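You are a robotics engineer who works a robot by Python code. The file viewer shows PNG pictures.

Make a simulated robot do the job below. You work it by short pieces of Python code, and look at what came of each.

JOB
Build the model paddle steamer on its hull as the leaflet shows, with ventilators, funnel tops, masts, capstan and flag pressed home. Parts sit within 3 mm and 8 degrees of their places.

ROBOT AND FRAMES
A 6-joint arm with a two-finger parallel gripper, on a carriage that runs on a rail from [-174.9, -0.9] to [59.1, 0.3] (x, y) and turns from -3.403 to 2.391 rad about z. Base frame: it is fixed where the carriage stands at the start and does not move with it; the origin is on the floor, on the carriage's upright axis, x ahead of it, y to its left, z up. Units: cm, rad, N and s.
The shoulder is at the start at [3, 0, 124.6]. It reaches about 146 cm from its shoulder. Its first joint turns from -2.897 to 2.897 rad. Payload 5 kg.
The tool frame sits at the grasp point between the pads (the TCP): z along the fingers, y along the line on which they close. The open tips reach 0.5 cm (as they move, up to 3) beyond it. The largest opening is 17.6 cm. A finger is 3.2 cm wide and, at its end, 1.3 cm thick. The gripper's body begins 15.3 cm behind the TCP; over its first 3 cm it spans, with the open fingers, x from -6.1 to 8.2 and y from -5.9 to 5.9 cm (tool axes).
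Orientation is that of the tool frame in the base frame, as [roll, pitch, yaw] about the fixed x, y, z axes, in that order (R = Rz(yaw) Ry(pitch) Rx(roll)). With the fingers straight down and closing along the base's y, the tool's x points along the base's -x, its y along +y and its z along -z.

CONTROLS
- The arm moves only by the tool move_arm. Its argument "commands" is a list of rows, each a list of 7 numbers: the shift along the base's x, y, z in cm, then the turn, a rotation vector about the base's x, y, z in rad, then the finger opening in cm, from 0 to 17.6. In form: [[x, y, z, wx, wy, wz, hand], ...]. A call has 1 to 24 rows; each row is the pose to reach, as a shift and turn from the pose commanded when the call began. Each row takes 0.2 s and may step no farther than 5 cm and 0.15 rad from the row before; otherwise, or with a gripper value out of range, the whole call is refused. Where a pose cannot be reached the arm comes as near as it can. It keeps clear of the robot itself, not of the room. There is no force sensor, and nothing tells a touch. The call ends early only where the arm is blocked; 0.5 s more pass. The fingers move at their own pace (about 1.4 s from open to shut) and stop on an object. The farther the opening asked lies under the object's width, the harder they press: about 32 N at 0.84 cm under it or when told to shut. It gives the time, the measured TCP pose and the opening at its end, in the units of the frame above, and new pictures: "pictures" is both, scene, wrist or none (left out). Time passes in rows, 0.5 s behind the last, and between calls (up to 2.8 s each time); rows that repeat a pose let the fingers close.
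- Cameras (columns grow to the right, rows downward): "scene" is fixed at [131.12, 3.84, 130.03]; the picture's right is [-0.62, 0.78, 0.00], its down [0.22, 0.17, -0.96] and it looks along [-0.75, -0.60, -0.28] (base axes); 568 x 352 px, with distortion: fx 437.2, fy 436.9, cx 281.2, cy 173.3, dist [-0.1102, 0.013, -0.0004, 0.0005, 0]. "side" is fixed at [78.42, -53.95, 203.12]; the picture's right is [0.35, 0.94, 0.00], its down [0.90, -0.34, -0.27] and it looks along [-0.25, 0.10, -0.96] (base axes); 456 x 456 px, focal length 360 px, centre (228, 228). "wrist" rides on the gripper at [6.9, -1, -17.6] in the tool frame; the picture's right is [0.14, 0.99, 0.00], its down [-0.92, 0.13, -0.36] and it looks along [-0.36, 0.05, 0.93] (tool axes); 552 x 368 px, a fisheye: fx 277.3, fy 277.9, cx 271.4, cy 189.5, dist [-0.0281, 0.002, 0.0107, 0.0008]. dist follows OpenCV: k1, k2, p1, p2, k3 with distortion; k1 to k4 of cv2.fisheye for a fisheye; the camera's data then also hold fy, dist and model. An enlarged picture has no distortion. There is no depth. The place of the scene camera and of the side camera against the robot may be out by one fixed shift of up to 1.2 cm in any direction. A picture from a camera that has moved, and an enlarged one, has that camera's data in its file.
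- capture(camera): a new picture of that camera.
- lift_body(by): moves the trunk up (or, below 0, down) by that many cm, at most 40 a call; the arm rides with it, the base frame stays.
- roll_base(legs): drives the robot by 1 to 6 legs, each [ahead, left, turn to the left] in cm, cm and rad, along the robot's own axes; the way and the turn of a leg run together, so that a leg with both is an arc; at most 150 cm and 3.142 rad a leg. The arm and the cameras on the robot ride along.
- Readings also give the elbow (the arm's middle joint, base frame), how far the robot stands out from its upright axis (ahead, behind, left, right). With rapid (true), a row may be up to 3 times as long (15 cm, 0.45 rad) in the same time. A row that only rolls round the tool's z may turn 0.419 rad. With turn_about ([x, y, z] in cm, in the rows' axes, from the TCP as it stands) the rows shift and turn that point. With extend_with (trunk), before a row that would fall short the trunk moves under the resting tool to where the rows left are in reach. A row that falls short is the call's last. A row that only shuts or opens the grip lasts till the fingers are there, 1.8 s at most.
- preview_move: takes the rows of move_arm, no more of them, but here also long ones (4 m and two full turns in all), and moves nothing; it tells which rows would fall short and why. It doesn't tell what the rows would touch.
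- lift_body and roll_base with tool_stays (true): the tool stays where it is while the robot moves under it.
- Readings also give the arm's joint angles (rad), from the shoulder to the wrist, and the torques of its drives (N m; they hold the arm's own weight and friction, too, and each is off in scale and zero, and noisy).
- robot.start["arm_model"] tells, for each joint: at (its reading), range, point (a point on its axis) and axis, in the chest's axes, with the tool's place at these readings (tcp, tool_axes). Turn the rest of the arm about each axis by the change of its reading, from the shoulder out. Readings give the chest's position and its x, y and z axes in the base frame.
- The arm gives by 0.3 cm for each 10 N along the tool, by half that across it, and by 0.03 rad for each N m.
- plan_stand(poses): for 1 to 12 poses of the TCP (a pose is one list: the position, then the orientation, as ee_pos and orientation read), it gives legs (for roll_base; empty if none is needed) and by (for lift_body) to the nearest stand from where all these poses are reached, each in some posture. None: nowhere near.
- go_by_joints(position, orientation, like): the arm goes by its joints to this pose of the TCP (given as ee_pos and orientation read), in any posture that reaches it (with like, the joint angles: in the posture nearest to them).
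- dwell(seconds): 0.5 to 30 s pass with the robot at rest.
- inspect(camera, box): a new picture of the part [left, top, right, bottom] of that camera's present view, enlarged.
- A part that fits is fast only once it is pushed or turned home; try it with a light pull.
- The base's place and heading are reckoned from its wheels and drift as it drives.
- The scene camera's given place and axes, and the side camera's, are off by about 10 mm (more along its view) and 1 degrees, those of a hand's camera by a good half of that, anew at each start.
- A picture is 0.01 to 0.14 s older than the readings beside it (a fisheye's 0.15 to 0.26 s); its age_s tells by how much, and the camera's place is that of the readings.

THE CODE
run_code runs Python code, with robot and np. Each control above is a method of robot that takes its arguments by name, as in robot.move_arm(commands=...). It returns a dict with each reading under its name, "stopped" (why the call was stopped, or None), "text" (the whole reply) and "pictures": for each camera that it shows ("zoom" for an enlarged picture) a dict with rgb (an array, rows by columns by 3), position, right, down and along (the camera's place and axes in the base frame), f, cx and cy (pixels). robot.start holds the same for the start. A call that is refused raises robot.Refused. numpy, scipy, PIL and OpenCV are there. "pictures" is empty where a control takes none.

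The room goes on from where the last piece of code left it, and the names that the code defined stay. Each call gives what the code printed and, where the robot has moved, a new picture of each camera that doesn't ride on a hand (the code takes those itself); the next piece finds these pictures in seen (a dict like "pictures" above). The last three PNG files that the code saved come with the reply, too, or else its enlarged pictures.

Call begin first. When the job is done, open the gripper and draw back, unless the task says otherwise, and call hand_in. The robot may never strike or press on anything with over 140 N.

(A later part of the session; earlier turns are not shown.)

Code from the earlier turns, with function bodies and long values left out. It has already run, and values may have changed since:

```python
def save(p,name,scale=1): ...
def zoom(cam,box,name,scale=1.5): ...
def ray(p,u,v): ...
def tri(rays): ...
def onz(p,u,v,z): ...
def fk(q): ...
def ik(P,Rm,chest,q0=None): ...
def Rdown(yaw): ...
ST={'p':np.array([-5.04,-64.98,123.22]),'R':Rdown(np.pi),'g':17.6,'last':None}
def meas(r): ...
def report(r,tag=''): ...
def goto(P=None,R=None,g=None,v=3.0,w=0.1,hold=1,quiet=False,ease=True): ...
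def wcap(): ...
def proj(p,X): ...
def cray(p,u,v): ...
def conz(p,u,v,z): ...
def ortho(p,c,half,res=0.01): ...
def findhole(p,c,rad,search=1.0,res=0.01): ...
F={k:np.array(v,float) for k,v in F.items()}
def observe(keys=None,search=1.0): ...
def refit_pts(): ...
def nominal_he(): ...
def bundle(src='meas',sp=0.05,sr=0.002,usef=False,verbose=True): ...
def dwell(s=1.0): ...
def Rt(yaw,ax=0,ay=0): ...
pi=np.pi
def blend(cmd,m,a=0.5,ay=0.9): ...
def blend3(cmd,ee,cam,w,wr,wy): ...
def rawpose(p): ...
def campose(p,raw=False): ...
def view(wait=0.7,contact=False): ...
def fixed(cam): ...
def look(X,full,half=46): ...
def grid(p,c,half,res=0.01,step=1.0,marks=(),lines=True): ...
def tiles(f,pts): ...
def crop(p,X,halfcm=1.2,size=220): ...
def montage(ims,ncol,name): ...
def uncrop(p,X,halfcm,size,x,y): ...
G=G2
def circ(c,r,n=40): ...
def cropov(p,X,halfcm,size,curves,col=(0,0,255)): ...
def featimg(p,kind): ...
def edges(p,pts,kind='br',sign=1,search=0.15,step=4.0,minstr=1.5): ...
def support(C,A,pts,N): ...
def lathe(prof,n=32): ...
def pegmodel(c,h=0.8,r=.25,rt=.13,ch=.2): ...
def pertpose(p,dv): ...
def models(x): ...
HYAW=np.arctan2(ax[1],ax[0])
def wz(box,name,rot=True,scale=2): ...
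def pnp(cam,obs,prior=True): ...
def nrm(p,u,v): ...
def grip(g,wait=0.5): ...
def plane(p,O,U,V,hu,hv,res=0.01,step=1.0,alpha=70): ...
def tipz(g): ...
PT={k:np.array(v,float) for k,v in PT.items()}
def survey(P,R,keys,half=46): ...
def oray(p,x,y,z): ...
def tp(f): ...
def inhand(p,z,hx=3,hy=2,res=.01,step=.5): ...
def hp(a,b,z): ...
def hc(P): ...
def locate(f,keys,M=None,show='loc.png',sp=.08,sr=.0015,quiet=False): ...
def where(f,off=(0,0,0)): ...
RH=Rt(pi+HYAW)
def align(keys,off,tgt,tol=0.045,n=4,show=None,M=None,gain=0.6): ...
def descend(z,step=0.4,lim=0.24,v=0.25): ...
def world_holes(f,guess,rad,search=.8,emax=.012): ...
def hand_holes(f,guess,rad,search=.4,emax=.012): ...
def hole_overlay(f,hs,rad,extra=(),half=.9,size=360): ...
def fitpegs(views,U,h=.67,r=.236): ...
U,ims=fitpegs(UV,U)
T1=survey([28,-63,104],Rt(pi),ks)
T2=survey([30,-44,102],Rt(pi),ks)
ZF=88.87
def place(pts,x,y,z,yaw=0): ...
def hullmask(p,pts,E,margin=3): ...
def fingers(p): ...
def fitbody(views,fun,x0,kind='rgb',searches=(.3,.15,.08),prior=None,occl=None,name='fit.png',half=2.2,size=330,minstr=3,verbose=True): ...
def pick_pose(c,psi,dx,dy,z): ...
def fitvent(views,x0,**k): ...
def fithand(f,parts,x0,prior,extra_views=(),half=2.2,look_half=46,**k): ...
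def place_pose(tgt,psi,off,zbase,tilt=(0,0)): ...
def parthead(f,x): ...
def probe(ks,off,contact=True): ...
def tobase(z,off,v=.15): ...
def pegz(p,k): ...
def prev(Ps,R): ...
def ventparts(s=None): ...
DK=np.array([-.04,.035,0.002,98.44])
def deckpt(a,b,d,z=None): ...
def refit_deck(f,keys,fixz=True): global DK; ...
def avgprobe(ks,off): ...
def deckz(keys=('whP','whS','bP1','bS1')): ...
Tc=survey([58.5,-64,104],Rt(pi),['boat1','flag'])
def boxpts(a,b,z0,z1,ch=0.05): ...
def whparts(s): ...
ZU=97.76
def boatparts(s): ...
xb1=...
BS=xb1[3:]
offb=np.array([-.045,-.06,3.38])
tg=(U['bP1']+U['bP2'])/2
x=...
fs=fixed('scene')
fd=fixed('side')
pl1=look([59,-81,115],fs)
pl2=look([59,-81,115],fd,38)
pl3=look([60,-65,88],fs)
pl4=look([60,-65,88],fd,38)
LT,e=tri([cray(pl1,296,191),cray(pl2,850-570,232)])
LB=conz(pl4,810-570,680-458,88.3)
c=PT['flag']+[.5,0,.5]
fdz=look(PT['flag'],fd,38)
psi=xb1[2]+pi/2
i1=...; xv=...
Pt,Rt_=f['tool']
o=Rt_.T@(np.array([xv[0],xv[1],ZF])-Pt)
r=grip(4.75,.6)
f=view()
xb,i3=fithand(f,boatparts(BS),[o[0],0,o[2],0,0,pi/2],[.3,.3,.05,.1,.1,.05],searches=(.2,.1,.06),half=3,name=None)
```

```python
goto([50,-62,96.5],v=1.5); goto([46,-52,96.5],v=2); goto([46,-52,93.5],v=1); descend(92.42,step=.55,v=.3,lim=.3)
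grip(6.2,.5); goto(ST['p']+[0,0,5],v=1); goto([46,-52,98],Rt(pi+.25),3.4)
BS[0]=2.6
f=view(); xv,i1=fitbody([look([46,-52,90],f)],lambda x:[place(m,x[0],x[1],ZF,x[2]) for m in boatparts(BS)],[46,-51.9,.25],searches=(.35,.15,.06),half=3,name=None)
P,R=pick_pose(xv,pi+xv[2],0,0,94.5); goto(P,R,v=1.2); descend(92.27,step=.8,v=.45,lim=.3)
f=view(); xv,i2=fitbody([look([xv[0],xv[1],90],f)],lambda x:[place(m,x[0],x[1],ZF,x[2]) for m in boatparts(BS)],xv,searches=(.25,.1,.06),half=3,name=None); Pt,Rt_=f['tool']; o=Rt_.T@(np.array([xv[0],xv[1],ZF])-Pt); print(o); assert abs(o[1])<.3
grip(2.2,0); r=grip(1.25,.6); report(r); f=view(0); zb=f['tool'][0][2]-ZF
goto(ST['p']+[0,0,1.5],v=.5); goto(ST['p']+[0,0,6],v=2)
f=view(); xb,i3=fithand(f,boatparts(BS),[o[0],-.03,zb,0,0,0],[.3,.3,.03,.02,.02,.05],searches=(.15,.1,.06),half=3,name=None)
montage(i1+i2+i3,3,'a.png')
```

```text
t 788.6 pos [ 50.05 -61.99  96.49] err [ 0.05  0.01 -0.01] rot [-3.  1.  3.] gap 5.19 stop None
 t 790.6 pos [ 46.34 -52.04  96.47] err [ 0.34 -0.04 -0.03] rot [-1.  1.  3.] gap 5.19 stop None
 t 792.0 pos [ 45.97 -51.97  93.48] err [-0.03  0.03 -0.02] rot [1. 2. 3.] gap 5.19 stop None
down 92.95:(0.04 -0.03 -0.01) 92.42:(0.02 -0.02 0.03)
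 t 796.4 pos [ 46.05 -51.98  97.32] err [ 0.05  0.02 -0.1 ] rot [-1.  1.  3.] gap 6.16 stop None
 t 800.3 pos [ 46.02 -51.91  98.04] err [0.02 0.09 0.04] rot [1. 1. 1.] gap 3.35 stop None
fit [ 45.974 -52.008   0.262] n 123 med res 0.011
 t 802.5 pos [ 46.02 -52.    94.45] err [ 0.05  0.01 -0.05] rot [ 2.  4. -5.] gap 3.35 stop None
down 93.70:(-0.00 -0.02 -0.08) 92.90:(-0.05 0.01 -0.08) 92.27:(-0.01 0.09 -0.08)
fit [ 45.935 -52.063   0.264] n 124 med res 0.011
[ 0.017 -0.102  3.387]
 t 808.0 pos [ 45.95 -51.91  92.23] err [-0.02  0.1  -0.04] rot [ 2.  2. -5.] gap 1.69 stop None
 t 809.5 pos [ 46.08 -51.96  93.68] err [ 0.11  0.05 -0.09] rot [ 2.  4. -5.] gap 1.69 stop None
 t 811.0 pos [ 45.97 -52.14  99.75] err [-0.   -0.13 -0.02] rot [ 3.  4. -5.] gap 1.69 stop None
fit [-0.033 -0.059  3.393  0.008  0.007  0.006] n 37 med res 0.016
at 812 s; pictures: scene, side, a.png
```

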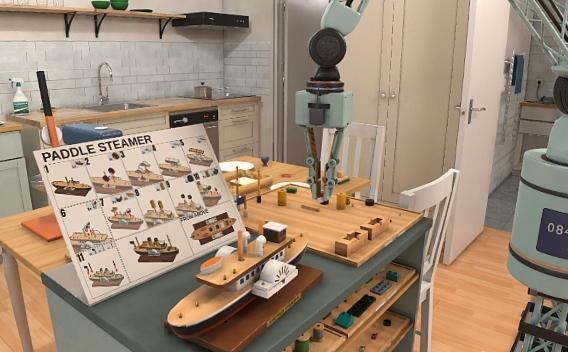

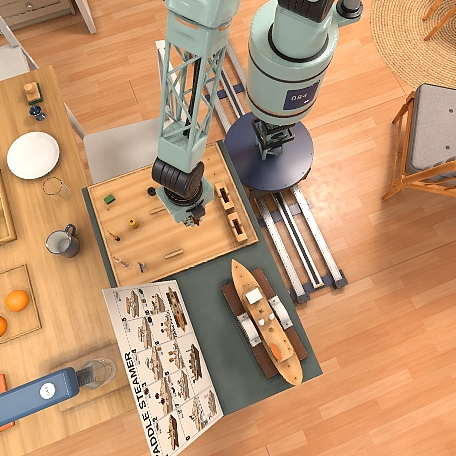

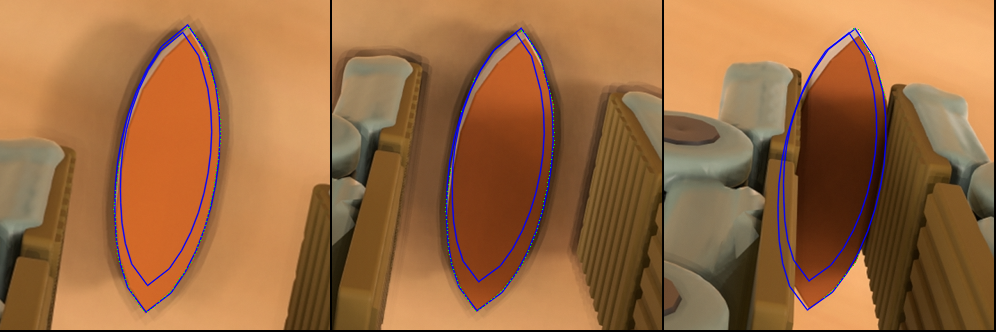

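```python
goto([46,-52,109],v=2.5); goto(hp(12,1.9,111),RH); goto(hp(12,1.9,106),v=1.5)
kb=['pAt','sAt','pFt','sFt']
f=view(); locate(f,kb+['mm','fl'],show=None); refit_deck(f,['bS1','bS2'])
offb=np.array([-.01,-.04,3.39]); xh=np.r_[offb,.0,0,.005]
tg=(U['bS1']+U['bS2'])/2; print(hc(tg))
P,R=place_pose(tg,pi+HYAW+DK[2]+xh[5],offb,98.8); goto(P+[0,0,2.8],R,v=1.5); goto(P,v=.6)
f=align(kb,offb,hc(tg)[:2],show='loc.png'); parthead(f,xh)
fs=fixed('scene'); save(look(tg,fs),'b.png',1.5)
for z in [98.4,98.15,97.9,97.72]:
    tobase(z,offb); f,b,d=probe(kb,offb)
    if d[2]>.2: break
fs=fixed('scene'); save(look(tg,fs),'a.png',1.5)
```

```text
t 813.4 pos [ 46.08 -51.97 109.01] err [0.08 0.03 0.01] rot [ 3.  4. -5.] gap 1.69 stop None
 t 817.9 pos [ 93.11 -40.   111.1 ] err [-0.17 -0.    0.1 ] rot [-1. -2. -1.] gap 1.69 stop None
 t 819.5 pos [ 93.16 -39.85 105.97] err [-0.12  0.15 -0.03] rot [-1. -1. -1.] gap 1.69 stop None
locate shift [0.    0.007 0.006] [-0.   0.4  2.2] {'pAt': (20, 0.023), 'sAt': (20, 0.03), 'sFt': (20, 0.017), 'mm': (17, 0.041)}
deck [-0.101  0.023  0.008 98.441] res 0.006 ['bS1', 'bS2']
[ 8.394  1.991 98.441]
 t 821.5 pos [ 89.79 -40.36 104.99] err [ 0.11 -0.09  0.  ] rot [ 6. -1. -6.] gap 1.69 stop None
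 t 823.3 pos [ 89.61 -40.22 102.2 ] err [-0.07  0.05  0.01] rot [-2. -2. -2.] gap 1.69 stop None
locate shift [0.077 0.026 0.072] [ 0.1 -0.2 -1.4] {'pAt': (24, 0.023), 'sAt': (24, 0.024), 'pFt': (23, 0.016), 'sFt': (21, 0.029)}
hull coords [ 8.431  2.037 98.833] rot(ex,ey,z) mrad [-1.7 -1.1  9.4]
hull coords [ 8.425  2.042 98.837] rot(ex,ey,z) mrad [-1.5 -1.1  9.8]
hull coords [ 8.395  1.894 98.821] rot(ex,ey,z) mrad [-0.9 -1.5  9.2]
hull coords [ 8.338  1.978 98.817] rot(ex,ey,z) mrad [-0.6 -1.7  9.2]
part heading rel. hull (deg) -179.8 lean ex,ey (deg) [-0.1  0. ]
cmd base z 98.40  true [ 8.33  1.98 98.43] give [-0.03 -0.01  0.03] tq -83.22 -16.27 gap 1.69
cmd base z 98.15  true [ 8.47  1.95 98.17] give [ 0.11 -0.03  0.02] tq -83.36 -15.7 gap 1.69
cmd base z 97.90  true [ 8.45  1.96 97.97] give [ 0.09 -0.03  0.07] tq -83.01 -16.38 gap 1.69
cmd base z 97.72  true [ 8.42  1.99 97.77] give [0.07 0.01 0.05] tq -82.62 -16.35 gap 1.69
at 833 s; pictures: scene, side, loc.png, b.png, a.png
```

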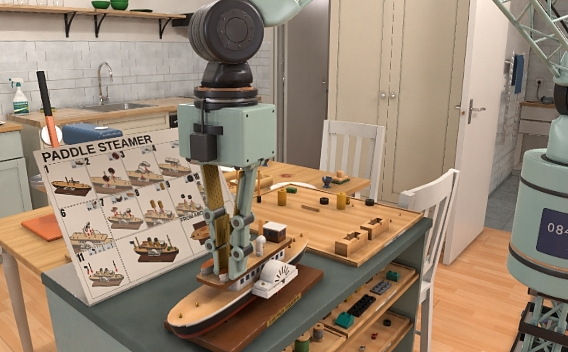

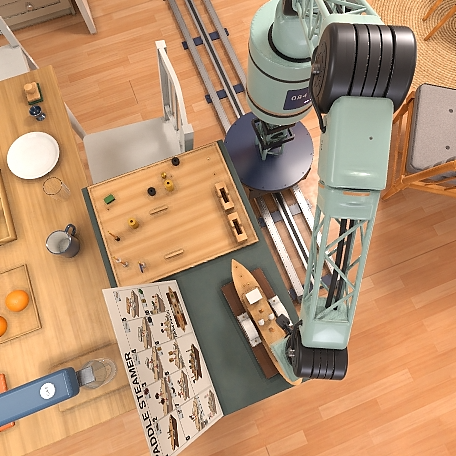

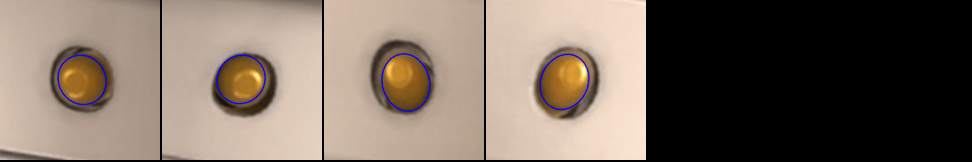

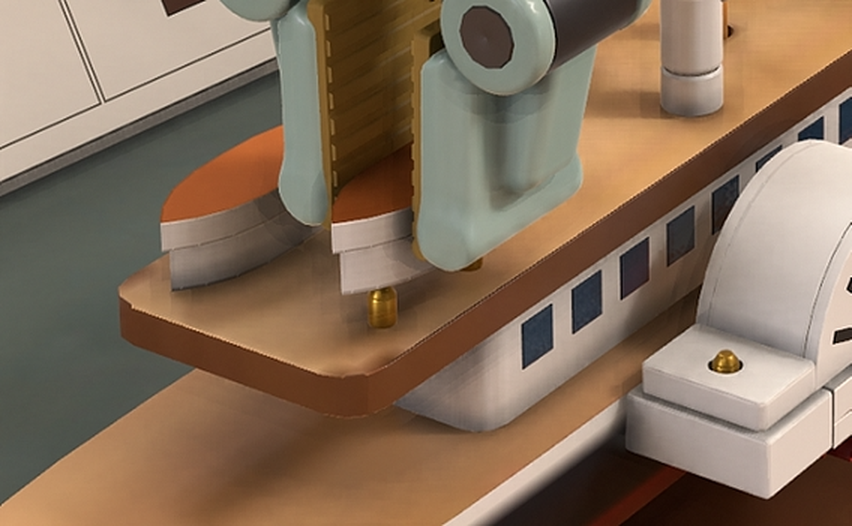

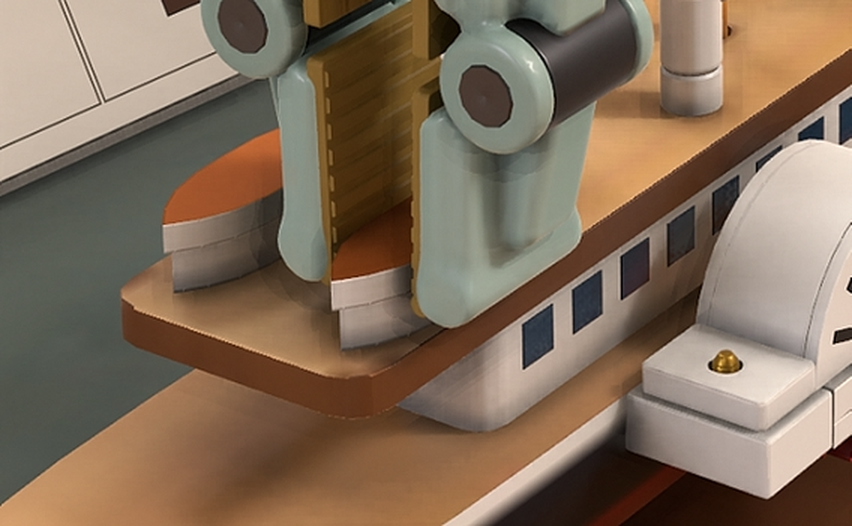

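```python
tobase(97.76,offb); grip(2.4,.5); goto(ST['p']+[0,0,2],v=.6); goto(ST['p']+[0,0,8],v=2)
goto([45,-52,110],Rt(pi),4.2); goto([30.2,-55.85,106]); goto([30.2,-55.85,99],v=1.5)
def cyl(r,h,ch=.04): return [lathe([(r-ch,0),(r,ch),(r,h-ch),(r-ch,h)],48)]
f=view(); H=world_holes(f,[F['f1']],.46,1.0)[0]; fs=fixed('scene')
xf,i1=fitbody([look(H-[0,0,2],f),T1['fun1'],T2['fun1']],lambda x:[place(m,x[0],x[1],ZF) for m in cyl(x[2],x[3])],[H[0],H[1],1.3,4.52],searches=(.2,.1,.06),half=3,name=None)
FS=xf[2:]
P,R=pick_pose(H,pi,.4,0,96.5); goto(P,v=1); descend(93.85,step=.9,v=.45,lim=.3)
f=view(); zt=f['tool'][0][2]-93.39; h0,_=hand_holes(f,[(.4,0,zt)],.46); assert abs(h0[0][1])<.3
grip(3.1,0); r=grip(2.1,.6); report(r); f=view(0); zb=f['tool'][0][2]-ZF
goto(ST['p']+[0,0,1.5],v=.5); goto(ST['p']+[0,0,7],v=2)
f=view(); h0,_=hand_holes(f,[(.4,0,zb-4.52)],.46,emax=.03)
xb,i3=fithand(f,cyl(*FS),[h0[0][0],h0[0][1],zb,0,0,0],[.3,.3,.03,.03,.03,.001],searches=(.15,.1,.06),half=3,name=None)
montage(i1+i3,4,'a.png')
```

```text
t 836.1 pos [ 89.48 -40.45 103.13] err [-0.15 -0.18 -0.02] rot [-1. -3. -2.] gap 2.4 stop None
 t 837.5 pos [ 89.61 -40.32 111.16] err [-0.02 -0.05  0.01] rot [-1. -5. -2.] gap 2.4 stop None
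 t 841.6 pos [ 44.9  -51.89 109.93] err [-0.1   0.11 -0.07] rot [ 4. -6.  3.] gap 4.16 stop None
 t 843.8 pos [ 30.27 -55.71 106.03] err [0.07 0.14 0.03] rot [-3.  0. -4.] gap 4.16 stop None
 t 845.8 pos [ 30.36 -55.9   98.96] err [ 0.16 -0.05 -0.04] rot [-3.  2. -4.] gap 4.16 stop None
hole [ 29.863 -55.873  93.385] r 0.457 e 0.0006
fit [ 29.835 -55.879   1.296   4.419] n 466 med res 0.017
 t 848.0 pos [ 30.19 -55.81  96.61] err [-0.07  0.06  0.11] rot [-3.  2. -4.] gap 4.16 stop None
down 95.60:(0.06 -0.04 0.13) 94.70:(-0.01 0.02 -0.03) 93.85:(-0.03 0.06 -0.14)
hole [0.481 0.007 0.373] r 0.455 e 0.0015
 t 853.8 pos [ 30.31 -55.83  93.67] err [ 0.05  0.04 -0.18] rot [-3.  2. -4.] gap 2.61 stop None
 t 855.1 pos [ 30.32 -55.81  95.28] err [ 0.06  0.06 -0.07] rot [-3.  2. -4.] gap 2.61 stop None
 t 856.7 pos [ 30.35 -55.79 102.29] err [ 0.09  0.08 -0.06] rot [-1.  2. -4.] gap 2.61 stop None
hole [ 0.476 -0.016  0.37 ] r 0.456 e 0.0017
fit [ 0.463 -0.014  4.886  0.003  0.006 -0.   ] n 79 med res 0.003
at 857 s; pictures: scene, side, a.png
```

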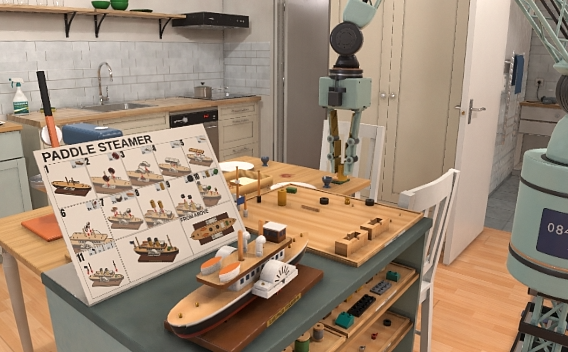

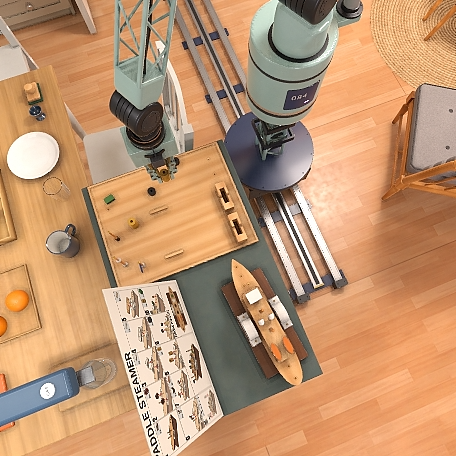

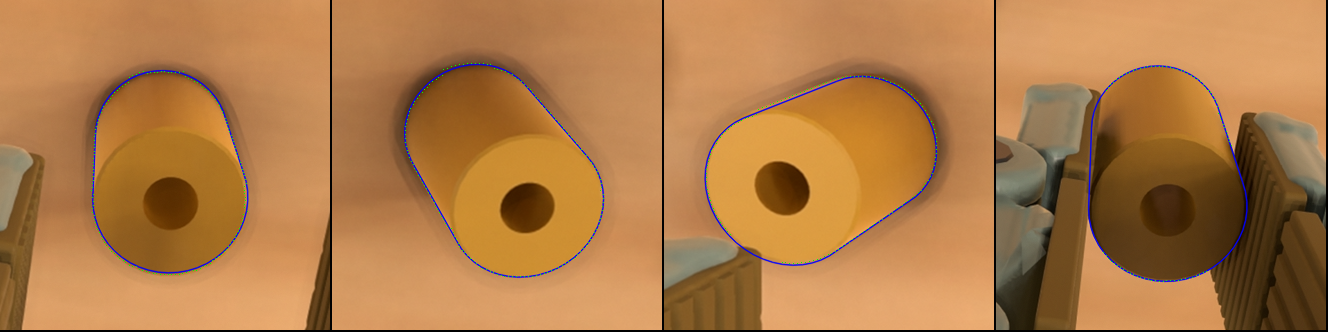

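```python
offf=np.r_[(xb[:2]+h0[0][:2])/2,xb[2]]
def put_funnel(post,offf,kb,psi=pi+HYAW):
    tg=G[post]; P,R=place_pose(tg,psi,offf,103.5)
    goto([ST['p'][0],ST['p'][1],112],v=2.5); goto([P[0],P[1],112],R); goto(P+[0,0,1.5],v=1); goto(P,v=.5)
    f=align(kb,offf,hc(tg)[:2],show='loc.png')
    fs=fixed('scene'); save(look(tg+[0,0,1],fs),'a.png',1.5)
    for z in [103.05,102.75,102.4]:
        tobase(z,offf); f,b,d=probe(kb,offf)
        if d[2]>.22: return False
    ok=descend(98.3+offf[2],step=.7,v=.35)
    if not ok: return False
    for z in [97.95,97.7]:
        tobase(z,offf); f,b,d=probe(kb,offf)
        if d[2]>.22: break
    fs=fixed('scene'); save(look(tg+[0,0,-2],fs),'b.png',1.5)
    return f
f=put_funnel('postA',offf,['pFt','sFt','pAt','sAt','h1','h2'])
if f: hand_holes(f,h0,.46,emax=.1)
```

```text
t 859.0 pos [ 30.25 -55.86 112.24] err [-0.01  0.01  0.24] rot [-1.  2. -4.] gap 2.61 stop None
 t 863.8 pos [ 84.99 -42.75 111.94] err [-0.03  0.06 -0.06] rot [-0. -5. -4.] gap 2.61 stop None
 t 865.1 pos [ 85.12 -42.81 109.84] err [ 0.1   0.   -0.05] rot [ 1. -3. -4.] gap 2.61 stop None
 t 866.6 pos [ 84.85 -42.71 108.39] err [-0.17  0.1   0.  ] rot [-0. -3. -4.] gap 2.61 stop None
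locate shift [0.129 0.006 0.009] [-0.1 -0.6 -0.7] {'pFt': (19, 0.018), 'sFt': (19, 0.028), 'pAt': (20, 0.042), 'sAt': (19, 0.011), 'h1': (22, 0.004), 'h2': (22, 0.008)}
hull coords [  3.056   0.006 103.501] rot(ex,ey,z) mrad [-0.9 -2.3 -3.3]
hull coords [  3.056   0.007 103.503] rot(ex,ey,z) mrad [-0.7 -2.5 -3.2]
hull coords [  3.052   0.007 103.5  ] rot(ex,ey,z) mrad [-0.7 -2.6 -3.1]
hull coords [  3.053   0.009 103.498] rot(ex,ey,z) mrad [-0.7 -2.6 -3.1]
cmd base z 103.05  true [  2.94  -0.01 103.09] give [0.02 0.01 0.04] tq -78.93 -17.05 gap 2.61
cmd base z 102.75  true [  2.94  -0.01 102.84] give [ 0.01 -0.    0.09] tq -79.5 -16.36 gap 2.61
cmd base z 102.40  true [  2.95   0.04 102.42] give [0.02 0.05 0.02] tq -78.33 -13.77 gap 2.61
down 106.59:(-0.01 -0.02 -0.02) 105.89:(-0.04 -0.07 -0.13) 105.19:(0.01 0.05 0.03) 104.49:(0.11 -0.02 -0.07) 103.79:(0.03 0.04 -0.03) 103.19:(-0.00 0.07 0.01)
cmd base z 97.95  true [ 2.95  0.04 97.95] give [0.02 0.05 0.  ] tq -81.29 -15.99 gap 2.61
cmd base z 97.70  true [ 2.96  0.03 97.77] give [0.04 0.04 0.07] tq -78.67 -16.35 gap 2.61
hole [-0.052 -0.656  0.371] r 0.472 e 0.0399
at 883 s; pictures: scene, side, loc.png, a.png, b.png
```

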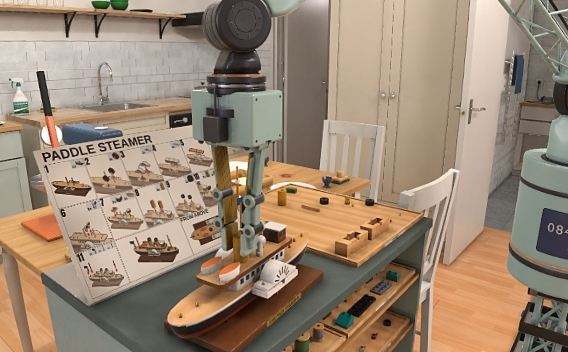

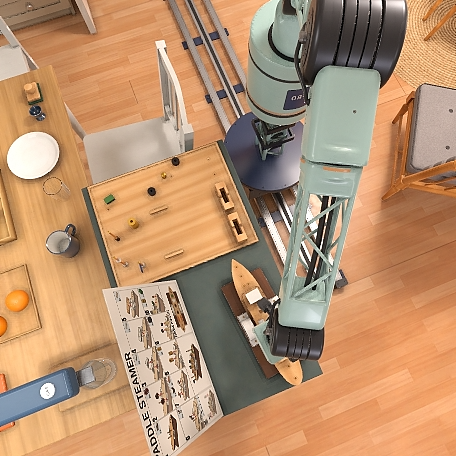

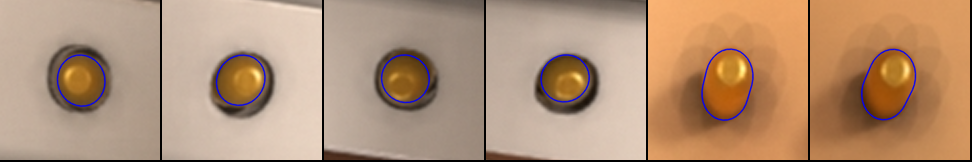

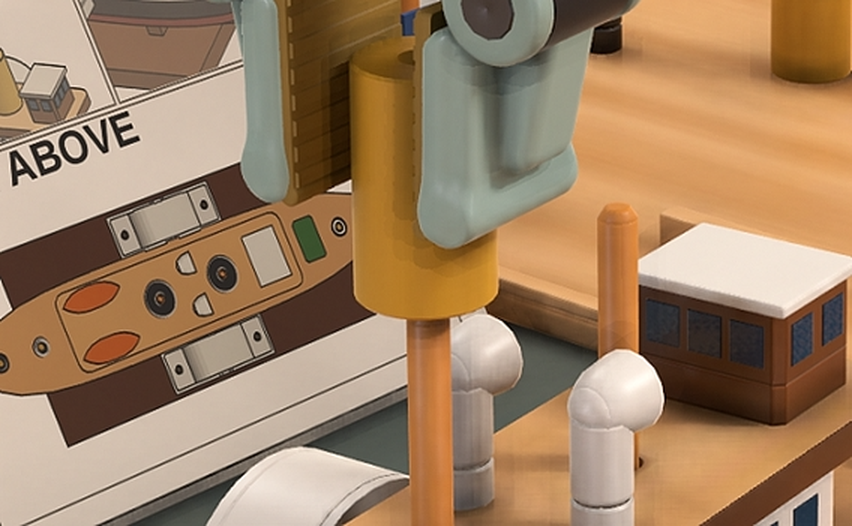

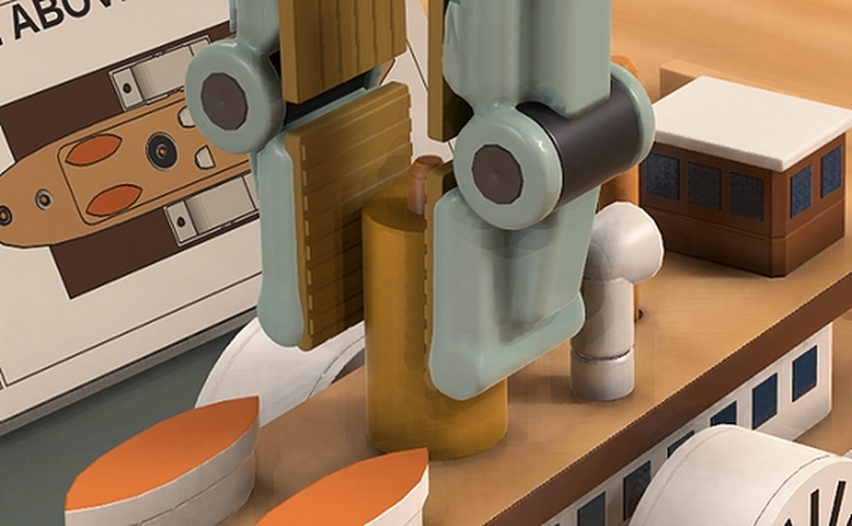

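```python
grip(3.5,.5); goto(ST['p']+[0,0,3],v=.8); goto(ST['p']+[0,0,6],v=2)
goto([45,-60,111],Rt(pi),3.9); goto([37.6,-71,108]); goto([37.6,-71,102],v=1.5)
f=view(); H=world_holes(f,[[37.9,-71,93.385]],.46,1.0)[0]; save(f,'b.png',1.5)
P,R=pick_pose(H,pi,-.35,0,96.5); goto(P,v=1.2); descend(93.85,step=.9,v=.45,lim=.3)
f=view(); zt=f['tool'][0][2]-93.39; h0,_=hand_holes(f,[(-.35,0,zt)],.46); assert abs(h0[0][1])<.3
grip(3.1,0); r=grip(2.1,.6); report(r); f=view(0); zb=f['tool'][0][2]-ZF
goto(ST['p']+[0,0,1.5],v=.5); goto(ST['p']+[0,0,9],v=2)
f=view(); h0,_=hand_holes(f,[(-.35,0,zb-4.52)],.46,emax=.03)
xb,i3=fithand(f,cyl(*FS),[h0[0][0],h0[0][1],zb,0,0,0],[.3,.3,.03,.03,.03,.001],searches=(.15,.1,.06),half=3,name='a.png')
```

```text
t 886.0 pos [ 84.77 -42.79 105.65] err [-0.16  0.04  0.06] rot [ 1. -4. -2.] gap 3.52 stop None
 t 887.5 pos [ 85.02 -42.81 111.42] err [ 0.09  0.02 -0.17] rot [ 1. -4. -2.] gap 3.52 stop None
 t 891.3 pos [ 44.98 -60.05 110.85] err [-0.02 -0.05 -0.15] rot [ 5. -3.  1.] gap 3.91 stop None
 t 893.3 pos [ 37.63 -71.04 108.01] err [ 0.03 -0.04  0.01] rot [5. 0. 2.] gap 3.91 stop None
 t 895.1 pos [ 37.47 -71.04 102.16] err [-0.13 -0.04  0.16] rot [3. 0. 2.] gap 3.91 stop None
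hole [ 38.001 -70.982  93.385] r 0.455 e 0.0006
 t 897.4 pos [ 37.64 -71.04  96.43] err [-0.01 -0.06 -0.07] rot [5. 2. 2.] gap 3.91 stop None
down 95.60:(-0.11 -0.09 -0.12) 94.70:(0.03 0.02 0.02) 93.85:(-0.01 0.12 -0.05)
hole [-0.362 -0.     0.421] r 0.454 e 0.0027
 t 903.2 pos [ 37.64 -70.86  93.81] err [-0.01  0.12 -0.04] rot [3. 0. 2.] gap 2.52 stop None
 t 904.5 pos [ 37.65 -71.02  95.39] err [-0.   -0.04  0.04] rot [3. 0. 2.] gap 2.52 stop None
 t 906.3 pos [ 37.71 -70.82 104.38] err [0.06 0.16 0.03] rot [3. 0. 2.] gap 2.52 stop None
hole [-0.369 -0.013  0.418] r 0.455 e 0.0019
fit [-0.379 -0.027  4.937  0.007  0.007 -0.   ] n 73 med res 0.002
at 907 s; pictures: scene, side, b.png, a.png
```

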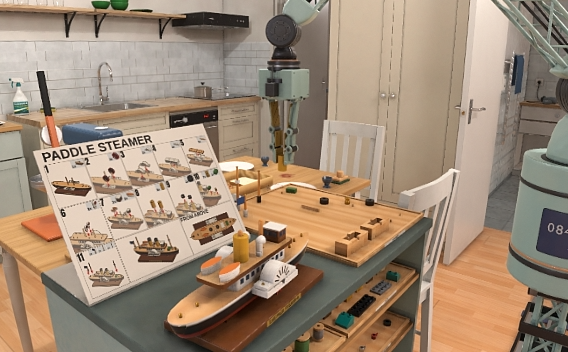

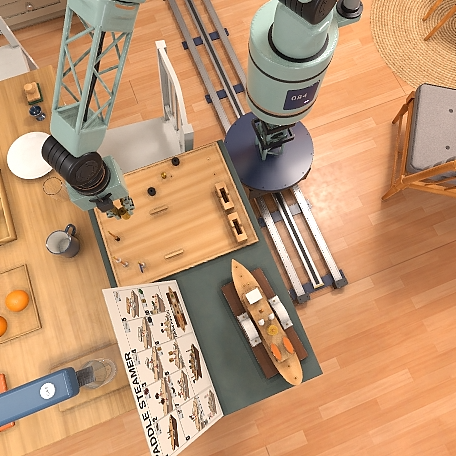

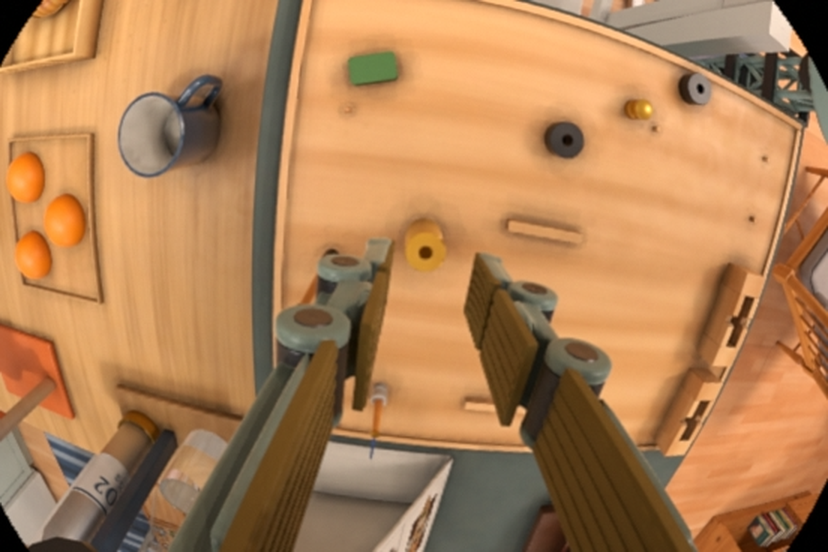

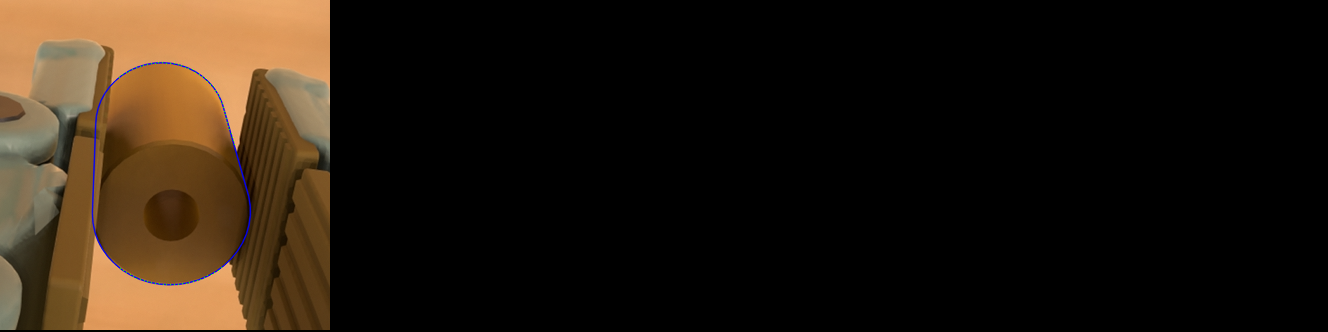

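```python
offf=np.r_[(xb[:2]+h0[0][:2])/2,xb[2]]
goto([38,-66,111],v=2.5); goto([50,-54,112])
f=put_funnel('postF',offf,['h1','h2','fm','cap','pFt','sFt'])
```

```text
t 908.8 pos [ 38.   -65.96 111.  ] err [0.   0.04 0.  ] rot [5. 0. 2.] gap 2.52 stop None
 t 910.8 pos [ 50.05 -53.95 112.12] err [0.05 0.05 0.12] rot [3. 2. 2.] gap 2.52 stop None
 t 911.3 pos [ 50.06 -53.96 112.11] err [0.06 0.04 0.11] rot [3. 0. 2.] gap 2.52 stop None
 t 914.4 pos [ 78.17 -43.51 112.08] err [-0.04  0.05  0.08] rot [-1. -4.  3.] gap 2.52 stop None
 t 915.7 pos [ 78.26 -43.59 109.9 ] err [ 0.05 -0.03 -0.04] rot [-1. -4.  3.] gap 2.52 stop None
 t 917.1 pos [ 78.18 -43.64 108.31] err [-0.03 -0.08 -0.13] rot [-1. -4.  3.] gap 2.52 stop None
locate shift [0.02  0.013 0.082] [-0.9  0.2  0.4] {'h1': (20, 0.014), 'h2': (20, 0.005), 'fm': (20, 0.004), 'cap': (21, 0.005), 'pFt': (20, 0.019), 'sFt': (19, 0.012)}
hull coords [ -2.993  -0.066 103.528] rot(ex,ey,z) mrad [-2.4 -1.7  2.9]
hull coords [ -2.974  -0.007 103.522] rot(ex,ey,z) mrad [-1.5 -1.8  2.7]
cmd base z 103.05  true [ -2.95   0.04 103.05] give [ 0.05  0.01 -0.  ] tq -73.09 -14.77 gap 2.52
cmd base z 102.75  true [ -2.95   0.04 102.81] give [0.05 0.02 0.05] tq -74.0 -14.6 gap 2.52
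cmd base z 102.40  true [ -2.95   0.06 102.42] give [0.05 0.05 0.02] tq -74.09 -14.22 gap 2.52
down 106.64:(0.04 0.09 -0.15) 105.94:(0.01 -0.04 0.04) 105.24:(0.02 0.04 0.00) 104.54:(0.02 -0.11 0.07) 103.84:(0.05 0.06 -0.18) 103.24:(-0.01 0.01 -0.10)
cmd base z 97.95  true [-3.    0.04 97.97] give [-0.01  0.03  0.02] tq -75.73 -14.87 gap 2.41
cmd base z 97.70  true [-2.99  0.05 97.78] give [0.01 0.04 0.08] tq -73.81 -13.56 gap 2.41
at 931 s; pictures: scene, side, loc.png, a.png, b.png
```

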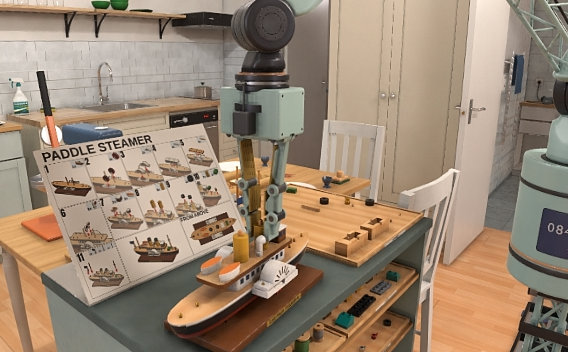

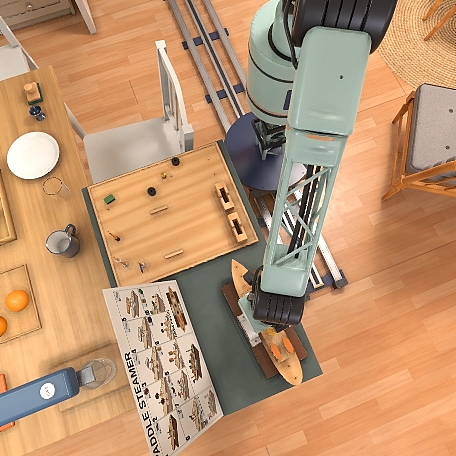

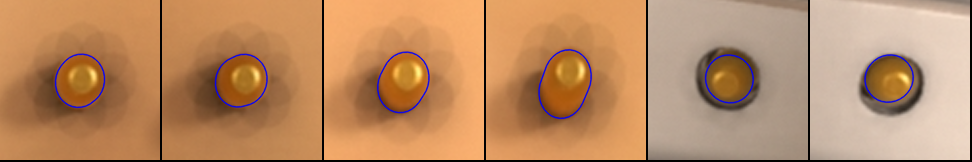

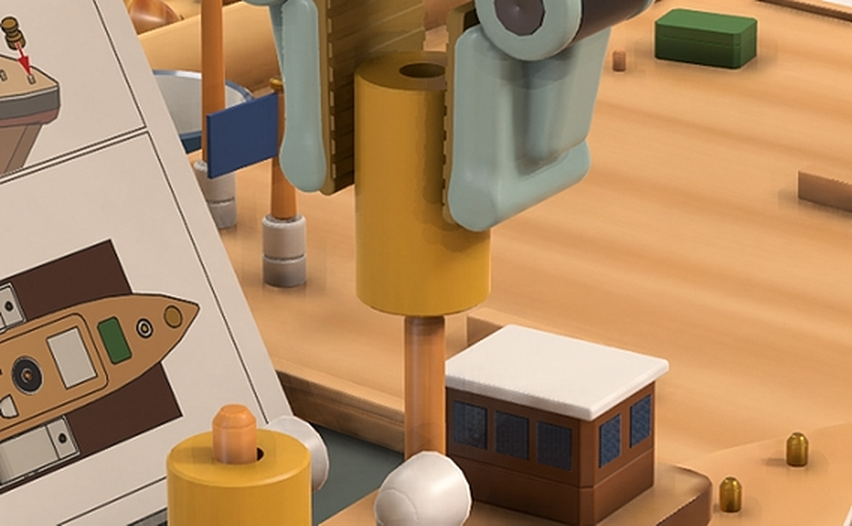

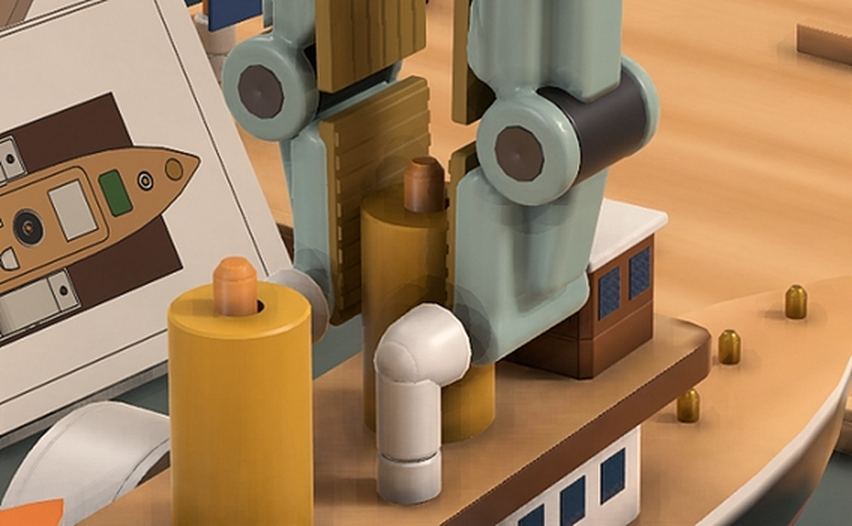

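```python
grip(3.4,.5); goto(ST['p']+[0,0,3],v=.8); goto(ST['p']+[0,0,6],v=2)
goto([45,-56,111],Rt(pi),4.2); goto([29.3,-62,104]); goto([29.3,-62,97],v=1.5)
f=view(); fs=fixed('scene'); c=PT['top1']
xt,i1=fitbody([look(c,f),T1['top1'],T2['top1'],look(c,fs)],lambda x:[place(m,x[0],x[1],ZF) for m in cyl(x[2],x[3],.06)],[29.05,-62.05,1.35,1.45],searches=(.35,.15,.06),half=2.2,name='a.png')
TS=xt[2:]
save(look(c,f),'b.png')
```

```text
t 934.4 pos [ 78.14 -43.62 105.63] err [-0.06 -0.1  -0.01] rot [-3. -4.  3.] gap 3.35 stop None
 t 935.7 pos [ 78.33 -43.44 111.63] err [ 0.13  0.08 -0.01] rot [-3. -6.  3.] gap 3.35 stop None
 t 939.2 pos [ 44.87 -55.89 111.16] err [-0.13  0.11  0.16] rot [ 4. -1.  2.] gap 4.16 stop None
 t 941.6 pos [ 29.2  -62.09 104.11] err [-0.1  -0.09  0.11] rot [ 4. -1.  4.] gap 4.16 stop None
 t 943.2 pos [ 29.27 -61.98  97.02] err [-0.03  0.02  0.02] rot [6. 0. 2.] gap 4.16 stop None
fit [ 29.023 -62.059   1.338   1.539] n 500 med res 0.021
at 944 s; pictures: scene, side, a.png, b.png
```

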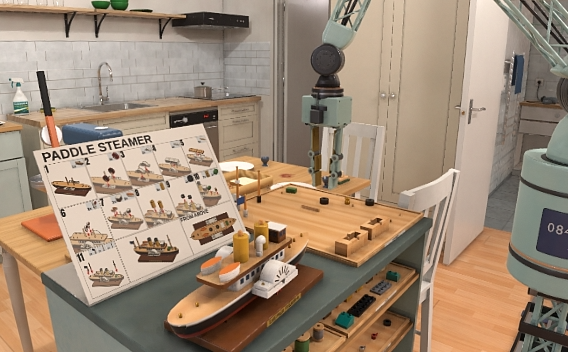

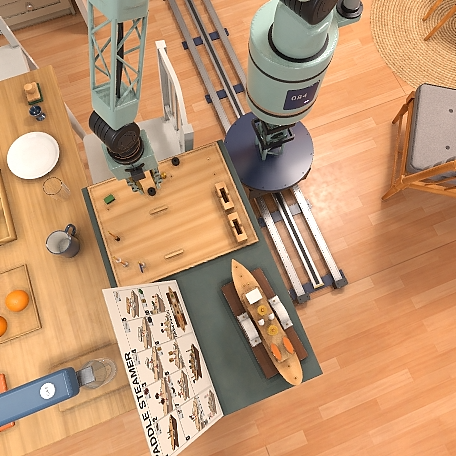

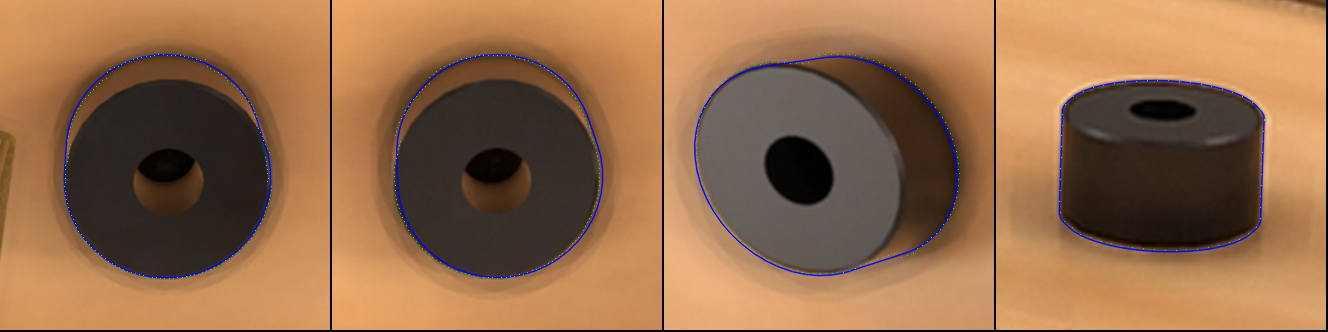

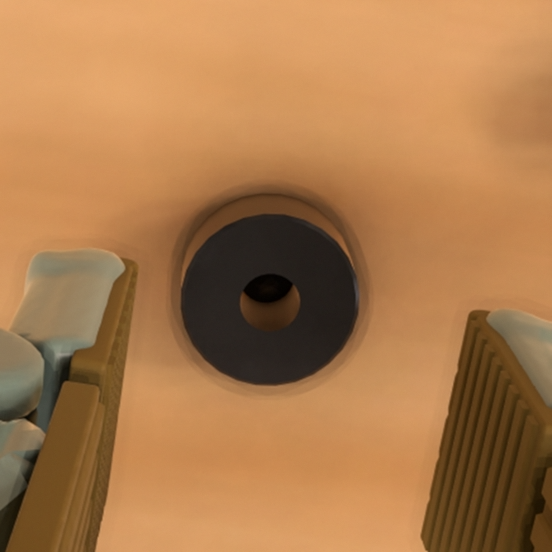

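```python
TS=np.array([1.32,1.5])
def pick_top(c,dx):
    P,R=pick_pose(c,pi,dx,0,94.3); goto(P,R,v=1.2); descend(92.08,step=.75,v=.4,lim=.3)
    f=view(); xv,i1=fitbody([look([c[0],c[1],89.6],f)],lambda x:[place(m,x[0],x[1],ZF) for m in cyl(*TS,.06)],c[:2],searches=(.25,.1,.06),name=None); Pt,Rt_=f['tool']; o=Rt_.T@(np.array([xv[0],xv[1],ZF])-Pt); print(o); assert abs(o[1])<.3
    grip(3.1,0); grip(2.3,0); r=grip(1.5,.6); report(r); f=view(0); zb=f['tool'][0][2]-ZF
    goto(ST['p']+[0,0,1.5],v=.5); goto(ST['p']+[0,0,7],v=2)
    f=view(); xb,i3=fithand(f,cyl(*TS,.06),[o[0],0,zb,0,0,0],[.3,.3,.03,.02,.02,.001],searches=(.15,.1,.06),name=None)
    montage(i1+i3,2,'c.png'); return xb
xb=pick_top(xt,0.0); offt=xb[:3].copy()
tg=G['postA']; P,R=place_pose(tg,pi+HYAW,offt,103.5)
goto([30,-60,110],v=2.5); goto([P[0],P[1],110.5],R); goto(P+[0,0,1.5],v=1); goto(P,v=.5)
kb=['pFt','sFt','pAt','sAt','h1','h2']
f=align(kb,offt,hc(tg)[:2],show='loc.png')
fs=fixed('scene'); save(look(tg+[0,0,0],fs),'a.png',1.5)
```

```text
t 945.3 pos [ 28.89 -62.19  94.14] err [-0.13 -0.13 -0.16] rot [6. 0. 2.] gap 4.16 stop None
down 93.55:(-0.05 0.03 -0.16) 92.80:(0.08 0.11 -0.05) 92.08:(0.07 0.03 -0.06)
fit [ 29.05  -62.075] n 159 med res 0.015
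[ 0.01  -0.056  3.142]
 t 951.2 pos [ 29.09 -62.03  92.03] err [ 0.07  0.03 -0.05] rot [4. 0. 2.] gap 2.67 stop None
 t 952.5 pos [ 29.08 -62.06  93.49] err [ 0.06 -0.   -0.09] rot [4. 0. 2.] gap 2.67 stop None
 t 954.1 pos [ 28.96 -62.1  100.61] err [-0.06 -0.04  0.03] rot [4. 0. 2.] gap 2.67 stop None
fit [ 0.056 -0.012  3.098 -0.008  0.04   0.   ] n 89 med res 0.013
 t 956.5 pos [ 29.99 -60.03 110.01] err [-0.01 -0.03  0.01] rot [6. 0. 2.] gap 2.67 stop None
 t 961.2 pos [ 84.62 -42.61 110.38] err [ 0.01  0.25 -0.12] rot [-2.  2.  1.] gap 2.67 stop None
 t 962.5 pos [ 84.67 -42.89 107.99] err [ 0.06 -0.03 -0.11] rot [-3. -3. -1.] gap 2.67 stop None
 t 964.0 pos [ 84.49 -42.78 106.63] err [-0.12  0.08  0.03] rot [-3. -3. -1.] gap 2.67 stop None
locate shift [ 0.035  0.054 -0.001] [-0.2 -0.1 -0.3] {'pFt': (20, 0.017), 'sFt': (20, 0.018), 'pAt': (21, 0.045), 'sAt': (20, 0.012), 'h1': (24, 0.006), 'h2': (23, 0.007)}
hull coords [  2.994   0.042 103.496] rot(ex,ey,z) mrad [-2.6 -1.1 -0.5]
at 965 s; pictures: scene, side, c.png, loc.png, a.png
```

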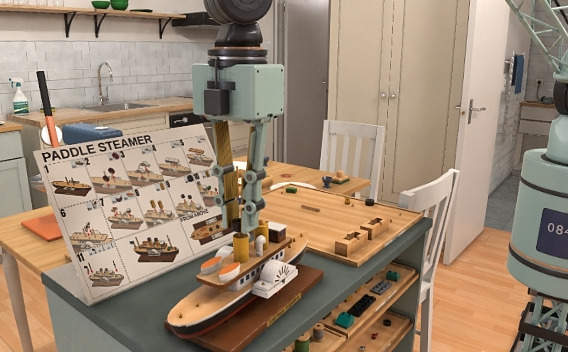

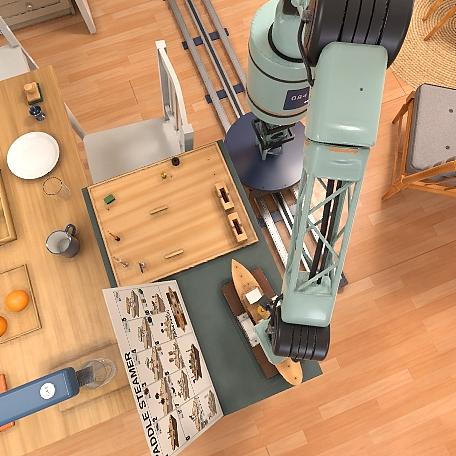

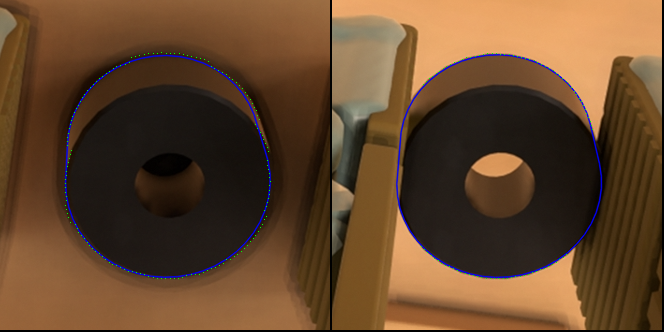

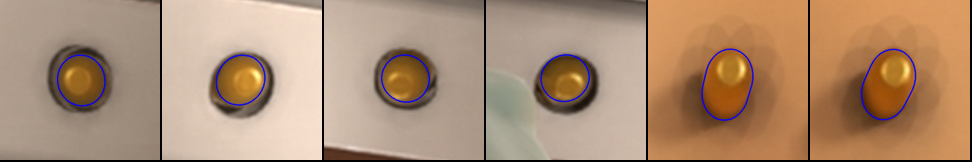

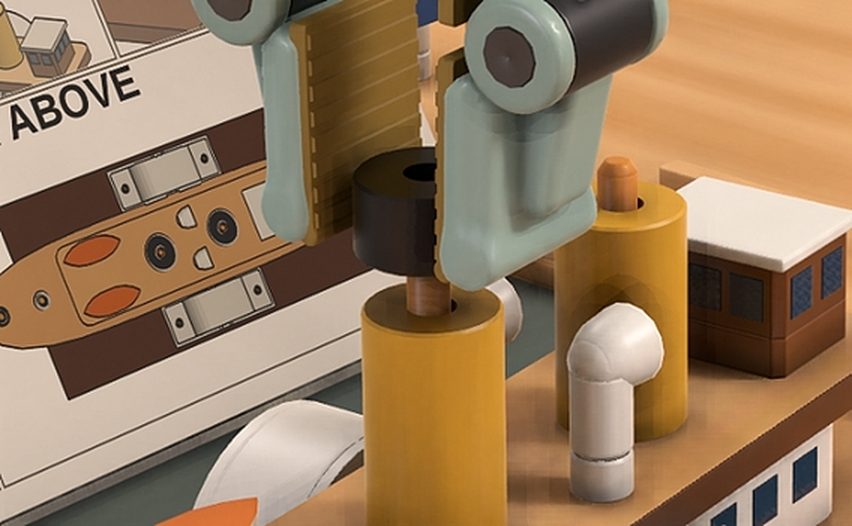

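```python
def press(kb,off,zs,seat,approach=(.75,.45,.15),maxgive=1.1):
    for dz in approach:
        tobase(seat+dz,off); f,b,d=probe(kb,off)
        if d[2]>.25: print('early contact'); return None
    for dz in zs:
        tobase(seat-dz,off); f,b,d=probe(kb,off)
        if d[2]>maxgive: break
    return f,b,d
def pulltest(kb,off,b,ups=(.15,.3)):
    z0=b[2]; tobase(z0-.05,off,v=.3); out=[]
    for u in ups:
        tobase(z0+u,off); f,b2,d=probe(kb,off); out.append(round(float(b2[2]-z0),2))
    print('rise on pull',out); return out
offt[2]=3.14; offt[0]=.035
res=press(kb,offt,[.1,.5,.8,1.08],102.27)
if res:
    f,b,d=res; pulltest(kb,offt,b); fs=fixed('scene'); save(look(tg,fs),'a.png',1.5)
```

```text
cmd base z 103.02  true [  3.03   0.09 103.04] give [-0.    0.11  0.02] tq -79.31 -16.62 gap 2.67
cmd base z 102.72  true [  3.04  -0.   102.71] give [ 0.01  0.01 -0.01] tq -79.44 -16.17 gap 2.67
cmd base z 102.42  true [  3.04   0.   102.36] give [ 0.01  0.01 -0.06] tq -79.21 -16.14 gap 2.67
cmd base z 102.17  true [  3.    -0.   102.32] give [-0.02 -0.    0.15] tq -74.2 -14.61 gap 2.67
cmd base z 101.77  true [  2.97   0.01 102.34] give [-0.06  0.02  0.57] tq -66.84 -12.33 gap 2.67
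cmd base z 101.47  true [  3.01  -0.   102.21] give [-0.02  0.01  0.74] tq -61.95 -11.13 gap 2.67
cmd base z 101.19  true [  3.04  -0.   102.01] give [0.01 0.01 0.82] tq -62.72 -9.89 gap 2.67
cmd base z 102.16  true [  3.04   0.01 102.02] give [ 0.02  0.01 -0.13] tq -81.9 -17.04 gap 2.67
cmd base z 102.31  true [  3.12   0.04 102.33] give [0.09 0.05 0.02] tq -79.58 -15.02 gap 2.67
rise on pull [0.02, 0.32]
at 977 s; pictures: scene, side, a.png
```

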